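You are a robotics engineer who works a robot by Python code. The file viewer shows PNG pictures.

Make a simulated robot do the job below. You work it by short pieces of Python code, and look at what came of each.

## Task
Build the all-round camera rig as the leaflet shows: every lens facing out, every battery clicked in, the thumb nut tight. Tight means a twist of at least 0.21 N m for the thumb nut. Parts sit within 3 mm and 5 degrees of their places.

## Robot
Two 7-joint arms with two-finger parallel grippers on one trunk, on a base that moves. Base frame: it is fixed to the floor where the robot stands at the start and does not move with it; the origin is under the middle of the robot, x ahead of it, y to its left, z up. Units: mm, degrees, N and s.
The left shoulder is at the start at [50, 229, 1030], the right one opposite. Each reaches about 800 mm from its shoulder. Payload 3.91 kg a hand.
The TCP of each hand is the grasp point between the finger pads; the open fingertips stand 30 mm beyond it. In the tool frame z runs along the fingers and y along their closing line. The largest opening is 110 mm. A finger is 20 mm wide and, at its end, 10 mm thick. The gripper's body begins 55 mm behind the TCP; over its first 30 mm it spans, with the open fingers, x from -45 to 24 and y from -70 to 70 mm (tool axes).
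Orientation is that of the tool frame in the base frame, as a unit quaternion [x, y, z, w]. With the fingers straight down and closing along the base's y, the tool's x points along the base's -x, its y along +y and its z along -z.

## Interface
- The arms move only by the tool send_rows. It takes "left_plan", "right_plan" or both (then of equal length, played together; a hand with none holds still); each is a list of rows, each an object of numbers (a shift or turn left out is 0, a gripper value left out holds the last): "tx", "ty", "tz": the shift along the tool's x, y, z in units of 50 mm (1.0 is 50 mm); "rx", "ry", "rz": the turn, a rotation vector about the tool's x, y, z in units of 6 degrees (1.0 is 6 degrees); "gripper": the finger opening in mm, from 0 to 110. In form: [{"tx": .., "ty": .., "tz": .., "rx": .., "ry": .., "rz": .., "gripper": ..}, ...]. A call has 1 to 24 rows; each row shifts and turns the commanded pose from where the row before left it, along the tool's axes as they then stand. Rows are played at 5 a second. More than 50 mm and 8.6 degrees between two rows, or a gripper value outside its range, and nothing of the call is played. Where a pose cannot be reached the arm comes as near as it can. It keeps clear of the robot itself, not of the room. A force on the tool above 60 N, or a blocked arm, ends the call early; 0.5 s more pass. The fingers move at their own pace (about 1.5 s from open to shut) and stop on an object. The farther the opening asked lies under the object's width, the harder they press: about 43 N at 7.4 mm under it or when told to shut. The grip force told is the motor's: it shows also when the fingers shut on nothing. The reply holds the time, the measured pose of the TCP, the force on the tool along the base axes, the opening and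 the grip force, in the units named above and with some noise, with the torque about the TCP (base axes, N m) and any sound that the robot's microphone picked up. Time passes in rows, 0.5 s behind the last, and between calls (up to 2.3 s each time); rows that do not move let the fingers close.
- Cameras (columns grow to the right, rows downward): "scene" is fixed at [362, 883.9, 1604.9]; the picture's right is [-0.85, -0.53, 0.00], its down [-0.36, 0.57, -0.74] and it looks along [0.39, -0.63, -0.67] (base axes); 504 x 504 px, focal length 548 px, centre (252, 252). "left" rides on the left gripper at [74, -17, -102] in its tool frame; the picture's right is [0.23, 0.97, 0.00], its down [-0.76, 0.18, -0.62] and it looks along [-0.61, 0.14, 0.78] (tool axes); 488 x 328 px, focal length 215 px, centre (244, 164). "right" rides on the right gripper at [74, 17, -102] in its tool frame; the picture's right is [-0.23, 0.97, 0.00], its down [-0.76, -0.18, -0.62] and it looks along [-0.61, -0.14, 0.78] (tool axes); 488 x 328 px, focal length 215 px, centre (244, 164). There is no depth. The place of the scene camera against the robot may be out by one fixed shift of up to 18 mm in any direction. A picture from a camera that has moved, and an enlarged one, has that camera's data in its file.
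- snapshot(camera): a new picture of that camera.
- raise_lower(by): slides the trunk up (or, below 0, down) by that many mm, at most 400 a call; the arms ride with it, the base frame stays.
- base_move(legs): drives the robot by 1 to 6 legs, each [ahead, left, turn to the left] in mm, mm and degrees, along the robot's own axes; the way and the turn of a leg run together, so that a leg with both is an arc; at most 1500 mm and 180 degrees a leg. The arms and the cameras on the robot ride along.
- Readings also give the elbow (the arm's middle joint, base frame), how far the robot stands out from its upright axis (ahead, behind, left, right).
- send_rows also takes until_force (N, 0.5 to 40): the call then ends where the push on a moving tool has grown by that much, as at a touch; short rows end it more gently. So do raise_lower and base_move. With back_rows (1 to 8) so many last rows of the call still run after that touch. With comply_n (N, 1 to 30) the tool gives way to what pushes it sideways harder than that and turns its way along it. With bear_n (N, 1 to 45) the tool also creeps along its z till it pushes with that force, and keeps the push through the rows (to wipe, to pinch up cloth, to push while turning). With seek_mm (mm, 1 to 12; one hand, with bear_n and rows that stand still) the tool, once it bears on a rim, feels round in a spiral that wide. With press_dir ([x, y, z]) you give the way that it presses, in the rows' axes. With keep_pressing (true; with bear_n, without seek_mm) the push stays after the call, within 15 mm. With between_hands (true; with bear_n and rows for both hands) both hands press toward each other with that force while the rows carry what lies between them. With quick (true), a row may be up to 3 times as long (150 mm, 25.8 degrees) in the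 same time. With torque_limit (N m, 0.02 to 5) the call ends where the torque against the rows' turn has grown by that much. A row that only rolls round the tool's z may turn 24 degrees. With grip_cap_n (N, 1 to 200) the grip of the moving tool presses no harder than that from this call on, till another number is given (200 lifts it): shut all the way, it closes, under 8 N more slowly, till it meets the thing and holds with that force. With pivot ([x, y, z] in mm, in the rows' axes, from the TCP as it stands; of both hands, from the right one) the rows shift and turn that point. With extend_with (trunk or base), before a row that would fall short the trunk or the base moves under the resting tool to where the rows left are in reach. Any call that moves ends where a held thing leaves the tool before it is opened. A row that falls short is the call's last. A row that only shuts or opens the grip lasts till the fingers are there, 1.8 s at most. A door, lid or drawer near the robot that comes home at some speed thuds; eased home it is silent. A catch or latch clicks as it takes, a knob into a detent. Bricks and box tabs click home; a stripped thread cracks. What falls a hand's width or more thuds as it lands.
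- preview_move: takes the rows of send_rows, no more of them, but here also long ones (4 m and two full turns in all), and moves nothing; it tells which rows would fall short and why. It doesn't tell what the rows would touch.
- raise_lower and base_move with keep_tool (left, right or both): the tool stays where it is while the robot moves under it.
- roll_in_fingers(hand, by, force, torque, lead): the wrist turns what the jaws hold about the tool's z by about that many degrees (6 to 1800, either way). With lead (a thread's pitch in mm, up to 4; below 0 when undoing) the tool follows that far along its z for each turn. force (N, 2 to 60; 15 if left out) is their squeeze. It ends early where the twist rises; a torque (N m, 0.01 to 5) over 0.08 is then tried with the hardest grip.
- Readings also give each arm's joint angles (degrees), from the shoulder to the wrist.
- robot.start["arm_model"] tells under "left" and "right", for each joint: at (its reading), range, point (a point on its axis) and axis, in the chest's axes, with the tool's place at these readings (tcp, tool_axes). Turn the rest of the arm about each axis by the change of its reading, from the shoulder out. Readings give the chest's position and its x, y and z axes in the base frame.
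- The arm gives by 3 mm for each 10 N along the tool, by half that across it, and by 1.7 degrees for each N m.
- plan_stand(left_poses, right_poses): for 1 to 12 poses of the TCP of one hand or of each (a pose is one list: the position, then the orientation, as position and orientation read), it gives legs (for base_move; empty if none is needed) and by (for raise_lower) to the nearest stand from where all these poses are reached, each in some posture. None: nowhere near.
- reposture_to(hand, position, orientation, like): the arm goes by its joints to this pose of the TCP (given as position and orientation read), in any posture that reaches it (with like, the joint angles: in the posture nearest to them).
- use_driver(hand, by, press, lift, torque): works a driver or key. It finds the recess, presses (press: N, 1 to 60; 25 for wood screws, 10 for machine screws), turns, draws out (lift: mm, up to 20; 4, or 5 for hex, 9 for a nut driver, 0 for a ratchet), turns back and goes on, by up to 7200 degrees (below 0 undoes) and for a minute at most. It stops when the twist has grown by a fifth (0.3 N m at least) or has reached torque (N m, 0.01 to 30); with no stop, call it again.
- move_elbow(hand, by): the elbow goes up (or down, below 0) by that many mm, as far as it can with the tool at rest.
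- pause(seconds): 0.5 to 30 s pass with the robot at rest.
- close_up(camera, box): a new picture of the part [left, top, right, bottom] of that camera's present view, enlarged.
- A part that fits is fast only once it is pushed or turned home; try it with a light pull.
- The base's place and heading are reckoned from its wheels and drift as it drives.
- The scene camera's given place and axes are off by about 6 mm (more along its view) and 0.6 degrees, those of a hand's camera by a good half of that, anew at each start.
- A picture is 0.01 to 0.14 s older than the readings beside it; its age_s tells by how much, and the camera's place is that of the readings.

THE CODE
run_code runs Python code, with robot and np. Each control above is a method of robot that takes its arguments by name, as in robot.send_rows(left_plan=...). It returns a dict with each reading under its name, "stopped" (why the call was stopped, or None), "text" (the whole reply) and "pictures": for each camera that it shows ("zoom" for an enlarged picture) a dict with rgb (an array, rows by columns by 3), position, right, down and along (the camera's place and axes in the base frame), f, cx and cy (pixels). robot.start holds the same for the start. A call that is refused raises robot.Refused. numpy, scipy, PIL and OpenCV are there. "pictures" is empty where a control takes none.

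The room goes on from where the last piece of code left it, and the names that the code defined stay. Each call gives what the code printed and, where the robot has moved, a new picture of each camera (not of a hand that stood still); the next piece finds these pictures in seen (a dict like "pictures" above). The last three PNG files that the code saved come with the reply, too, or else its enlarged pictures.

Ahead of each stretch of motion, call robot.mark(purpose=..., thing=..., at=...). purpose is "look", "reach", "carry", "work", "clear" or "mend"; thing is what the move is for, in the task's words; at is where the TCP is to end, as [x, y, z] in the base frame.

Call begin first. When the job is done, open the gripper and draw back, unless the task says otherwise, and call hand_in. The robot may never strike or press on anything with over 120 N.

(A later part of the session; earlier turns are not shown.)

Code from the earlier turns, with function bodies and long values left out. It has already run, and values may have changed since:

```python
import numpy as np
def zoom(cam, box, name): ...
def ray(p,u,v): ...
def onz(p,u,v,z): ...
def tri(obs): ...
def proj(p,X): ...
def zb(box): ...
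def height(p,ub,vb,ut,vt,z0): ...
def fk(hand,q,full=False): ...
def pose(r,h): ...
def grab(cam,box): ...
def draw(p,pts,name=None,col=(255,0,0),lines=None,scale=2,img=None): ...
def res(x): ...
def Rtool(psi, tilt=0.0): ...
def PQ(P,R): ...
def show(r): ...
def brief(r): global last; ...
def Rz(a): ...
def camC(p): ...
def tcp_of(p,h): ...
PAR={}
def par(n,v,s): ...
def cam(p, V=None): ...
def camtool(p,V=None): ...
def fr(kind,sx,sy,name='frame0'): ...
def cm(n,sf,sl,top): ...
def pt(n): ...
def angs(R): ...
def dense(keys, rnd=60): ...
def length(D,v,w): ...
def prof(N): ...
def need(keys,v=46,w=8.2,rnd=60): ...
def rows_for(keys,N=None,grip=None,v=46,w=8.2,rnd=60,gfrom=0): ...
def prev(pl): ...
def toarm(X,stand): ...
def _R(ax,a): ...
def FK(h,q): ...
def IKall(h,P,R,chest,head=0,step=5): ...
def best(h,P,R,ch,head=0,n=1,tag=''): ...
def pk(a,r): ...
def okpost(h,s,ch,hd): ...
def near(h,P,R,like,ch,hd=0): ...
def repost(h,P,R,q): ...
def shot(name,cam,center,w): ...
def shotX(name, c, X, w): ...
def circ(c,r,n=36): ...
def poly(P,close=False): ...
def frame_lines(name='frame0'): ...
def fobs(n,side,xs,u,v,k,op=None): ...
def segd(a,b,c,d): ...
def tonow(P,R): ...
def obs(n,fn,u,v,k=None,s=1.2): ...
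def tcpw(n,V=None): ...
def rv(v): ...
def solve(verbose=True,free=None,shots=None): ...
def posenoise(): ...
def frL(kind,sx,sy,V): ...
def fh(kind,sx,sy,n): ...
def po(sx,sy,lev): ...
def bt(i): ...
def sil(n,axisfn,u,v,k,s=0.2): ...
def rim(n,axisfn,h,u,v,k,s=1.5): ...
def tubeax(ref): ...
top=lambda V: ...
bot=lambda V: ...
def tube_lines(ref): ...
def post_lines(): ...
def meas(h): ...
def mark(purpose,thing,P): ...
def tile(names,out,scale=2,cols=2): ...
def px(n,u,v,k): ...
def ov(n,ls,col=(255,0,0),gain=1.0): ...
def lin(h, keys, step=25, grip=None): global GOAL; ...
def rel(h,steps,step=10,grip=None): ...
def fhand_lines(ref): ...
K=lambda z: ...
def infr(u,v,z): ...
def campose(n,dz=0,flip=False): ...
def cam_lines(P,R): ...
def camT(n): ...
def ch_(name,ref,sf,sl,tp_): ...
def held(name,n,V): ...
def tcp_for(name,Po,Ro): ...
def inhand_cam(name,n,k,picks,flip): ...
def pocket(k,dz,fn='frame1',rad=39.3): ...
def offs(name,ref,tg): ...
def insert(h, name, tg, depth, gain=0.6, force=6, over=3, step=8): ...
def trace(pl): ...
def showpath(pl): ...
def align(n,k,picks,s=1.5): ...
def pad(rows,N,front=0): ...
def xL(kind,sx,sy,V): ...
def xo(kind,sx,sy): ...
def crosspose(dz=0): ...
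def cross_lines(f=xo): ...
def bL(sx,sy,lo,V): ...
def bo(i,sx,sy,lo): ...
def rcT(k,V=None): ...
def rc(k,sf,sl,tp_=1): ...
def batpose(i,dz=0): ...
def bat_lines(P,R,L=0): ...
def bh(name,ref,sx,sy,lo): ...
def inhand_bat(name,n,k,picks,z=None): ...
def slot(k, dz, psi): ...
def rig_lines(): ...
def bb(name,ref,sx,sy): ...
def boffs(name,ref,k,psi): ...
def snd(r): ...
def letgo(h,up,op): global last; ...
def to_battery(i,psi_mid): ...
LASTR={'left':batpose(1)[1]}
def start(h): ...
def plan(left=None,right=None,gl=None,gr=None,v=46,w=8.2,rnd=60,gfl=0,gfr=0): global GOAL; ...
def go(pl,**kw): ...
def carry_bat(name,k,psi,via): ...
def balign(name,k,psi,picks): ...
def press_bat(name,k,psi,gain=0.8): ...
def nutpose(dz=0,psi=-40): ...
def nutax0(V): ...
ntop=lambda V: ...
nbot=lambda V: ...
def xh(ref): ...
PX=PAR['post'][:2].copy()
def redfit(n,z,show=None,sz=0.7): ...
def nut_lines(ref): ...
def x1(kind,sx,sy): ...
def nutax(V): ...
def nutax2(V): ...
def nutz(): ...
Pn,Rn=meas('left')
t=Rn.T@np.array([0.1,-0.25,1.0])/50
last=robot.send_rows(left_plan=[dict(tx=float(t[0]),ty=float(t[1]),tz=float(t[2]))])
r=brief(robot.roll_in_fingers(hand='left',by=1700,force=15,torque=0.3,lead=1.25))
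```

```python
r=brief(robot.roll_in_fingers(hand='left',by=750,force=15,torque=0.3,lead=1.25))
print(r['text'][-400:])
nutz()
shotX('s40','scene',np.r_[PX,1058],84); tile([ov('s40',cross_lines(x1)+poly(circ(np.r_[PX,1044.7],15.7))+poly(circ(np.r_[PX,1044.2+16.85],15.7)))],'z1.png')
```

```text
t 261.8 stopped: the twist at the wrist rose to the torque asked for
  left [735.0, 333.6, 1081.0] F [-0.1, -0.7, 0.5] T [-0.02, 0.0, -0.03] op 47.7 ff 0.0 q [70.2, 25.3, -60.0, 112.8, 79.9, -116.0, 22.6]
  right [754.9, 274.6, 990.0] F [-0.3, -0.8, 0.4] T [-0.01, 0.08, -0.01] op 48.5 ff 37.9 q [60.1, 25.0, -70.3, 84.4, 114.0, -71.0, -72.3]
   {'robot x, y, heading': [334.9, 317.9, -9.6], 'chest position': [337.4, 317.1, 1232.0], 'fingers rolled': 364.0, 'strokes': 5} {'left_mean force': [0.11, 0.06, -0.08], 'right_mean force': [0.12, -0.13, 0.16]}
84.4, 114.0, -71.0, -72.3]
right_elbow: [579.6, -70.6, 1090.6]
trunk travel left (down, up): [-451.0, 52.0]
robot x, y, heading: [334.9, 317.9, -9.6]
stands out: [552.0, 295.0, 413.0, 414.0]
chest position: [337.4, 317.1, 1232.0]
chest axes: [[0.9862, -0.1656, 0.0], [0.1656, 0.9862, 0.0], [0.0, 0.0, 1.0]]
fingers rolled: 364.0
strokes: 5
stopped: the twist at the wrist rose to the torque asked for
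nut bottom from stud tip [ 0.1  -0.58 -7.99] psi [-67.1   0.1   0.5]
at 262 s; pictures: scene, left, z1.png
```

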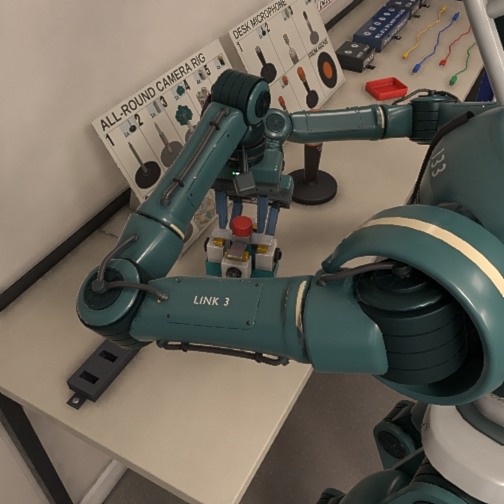

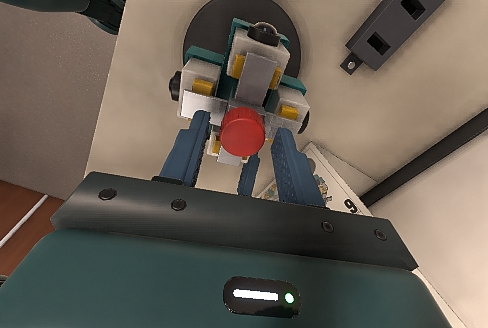

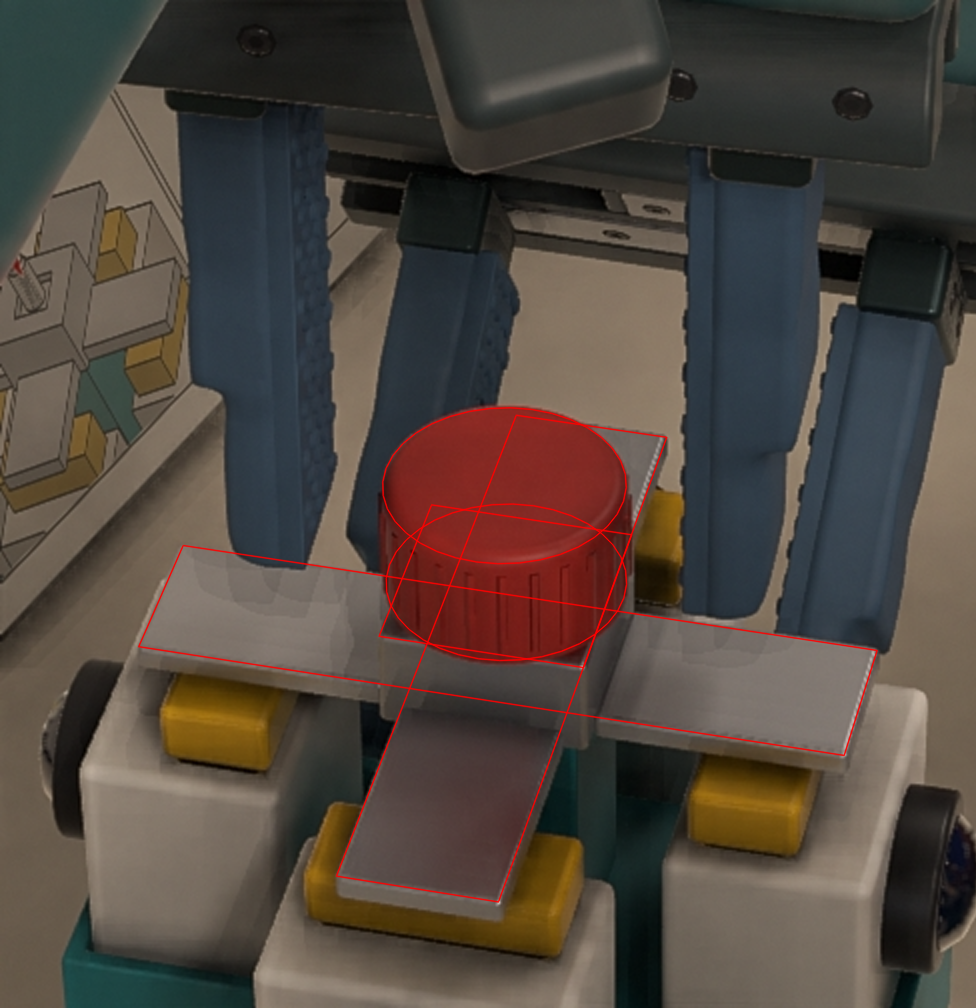

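```python
mark('clear','rig',meas('right')[0]-meas('right')[1][:,2]*60)
letgo('right',0,70)
LASTR.clear()
Pl0,Rl0=meas('left'); Pr0,Rr0=meas('right')
pl=plan(left=[(Pl0+[0,0,55],Rl0),(np.array([770,480,1140.]),Rl0)],right=[(Pr0-Rr0[:,2]*62,Rr0),(np.array([745,195,1085.]),Rtool(100,50))],rnd=20,v=34)
showpath(pl); prev(pl)
```

```text
None [754.9, 274.6, 990.1] [0.2, 0.8, 0.5] None
0 l [ 733  337 1081] -67 r [754 278 989] 109 d 111
1 l [ 733  337 1094] -67 r [756 271 994] 109 d 122
2 l [ 733  337 1120] -67 r [ 761  257 1005] 109 d 143
3 l [ 739  359 1137] -67 r [ 767  240 1017] 109 d 171
4 l [ 747  391 1138] -67 r [ 766  225 1033] 108 d 196
5 l [ 755  422 1138] -67 r [ 759  215 1051] 105 d 225
6 l [ 762  451 1139] -67 r [ 752  205 1068] 103 d 256
7 l [ 767  470 1140] -67 r [ 747  198 1079] 101 d 279
8 l [ 770  480 1140] -67 r [ 745  195 1085] 100 d 291
8 rows: every row is in reach
at 263 s; pictures: scene, right
```

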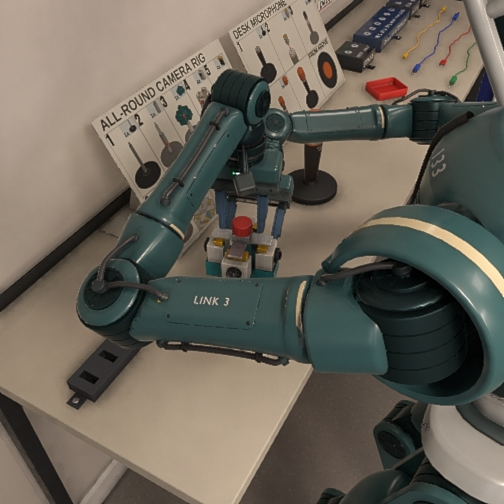

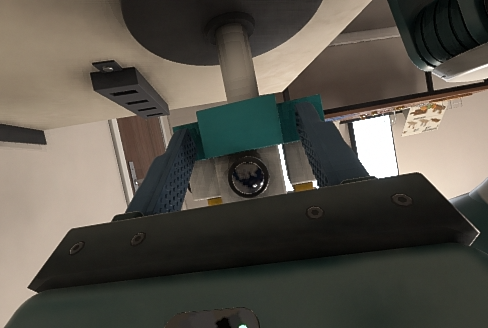

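```python
r=go(pl)
shotX('r41','right',np.r_[PX,985],300); shotX('l41','left',np.r_[PX,1000],200); shotX('s41','scene',np.r_[PX,985],130)
tile([ov('s41',[],gain=1.2),ov('r41',[],gain=1.3)],'z1.png')
```

```text
t 264.7 stopped: None
  left [772.5, 475.5, 1139.2] F [0.5, -0.1, -0.4] T [0.01, -0.04, -0.03] op 47.7 ff 0.1 q [96.4, 55.0, -78.6, 114.0, 99.9, -103.5, 2.8]
  right [746.7, 190.7, 1083.6] F [0.1, -0.3, -0.6] T [0.03, 0.02, 0.0] op 70.3 ff 0.0 q [68.1, 41.1, -64.7, 99.4, 116.7, -73.8, -57.8]
   {"left joints allow a turn about the tool's z of": [170.0, -170.0], "right joints allow a turn about the tool's z of": [260.0, -120.0], 'robot x, y, heading': [334.9, 317.9, -9.6], 'chest position': [336.6, 317.9, 1229.3]} {}
  err left [ 1.2  -0.82 -1.14] [-0.09  0.   -0.03] angs [-67.16   0.16   0.51]
  err right [ 1.05 -1.46 -1.54] [ 0.21 -0.27 -0.22] angs [99.78 50.17 -0.3 ]
at 265 s; pictures: scene, right, left, z1.png
```

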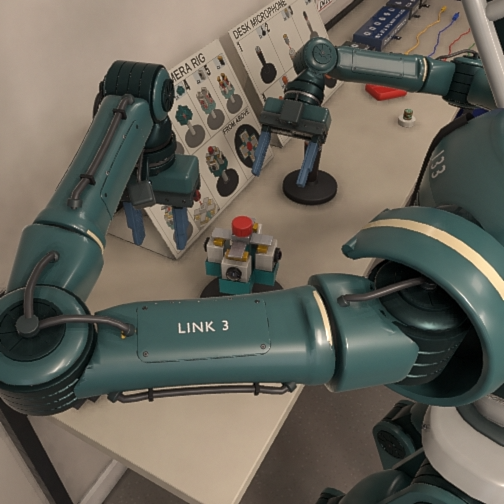

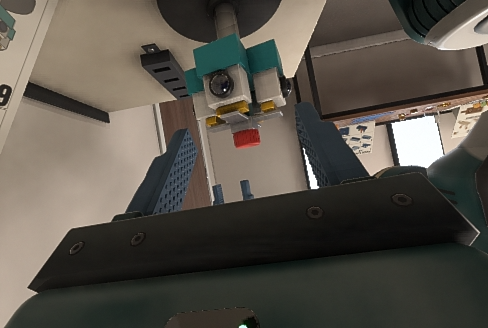

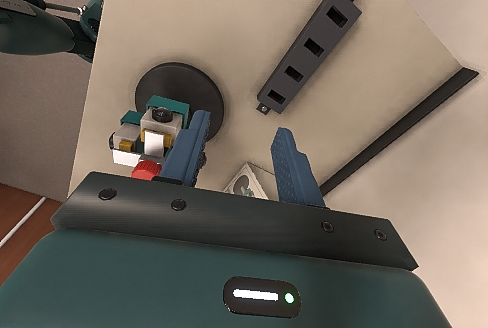

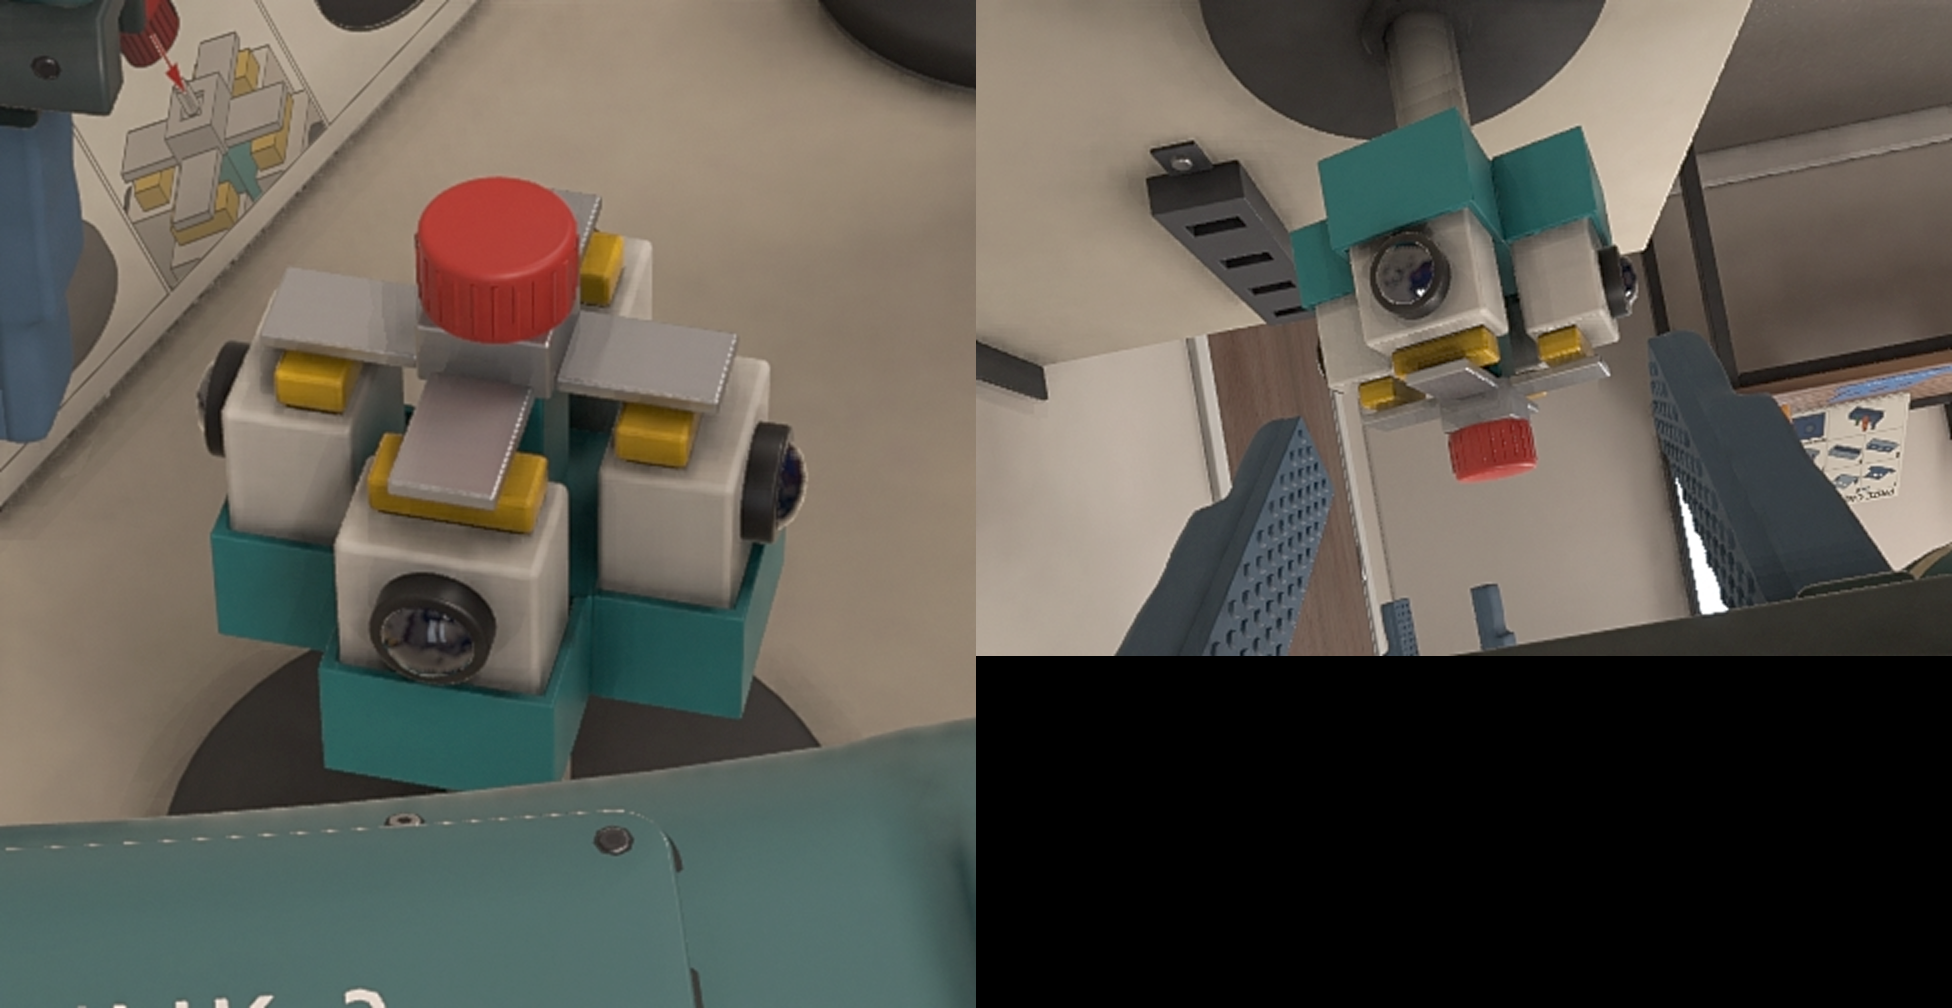

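Request:
hand_in()

```text
Handed in.
```

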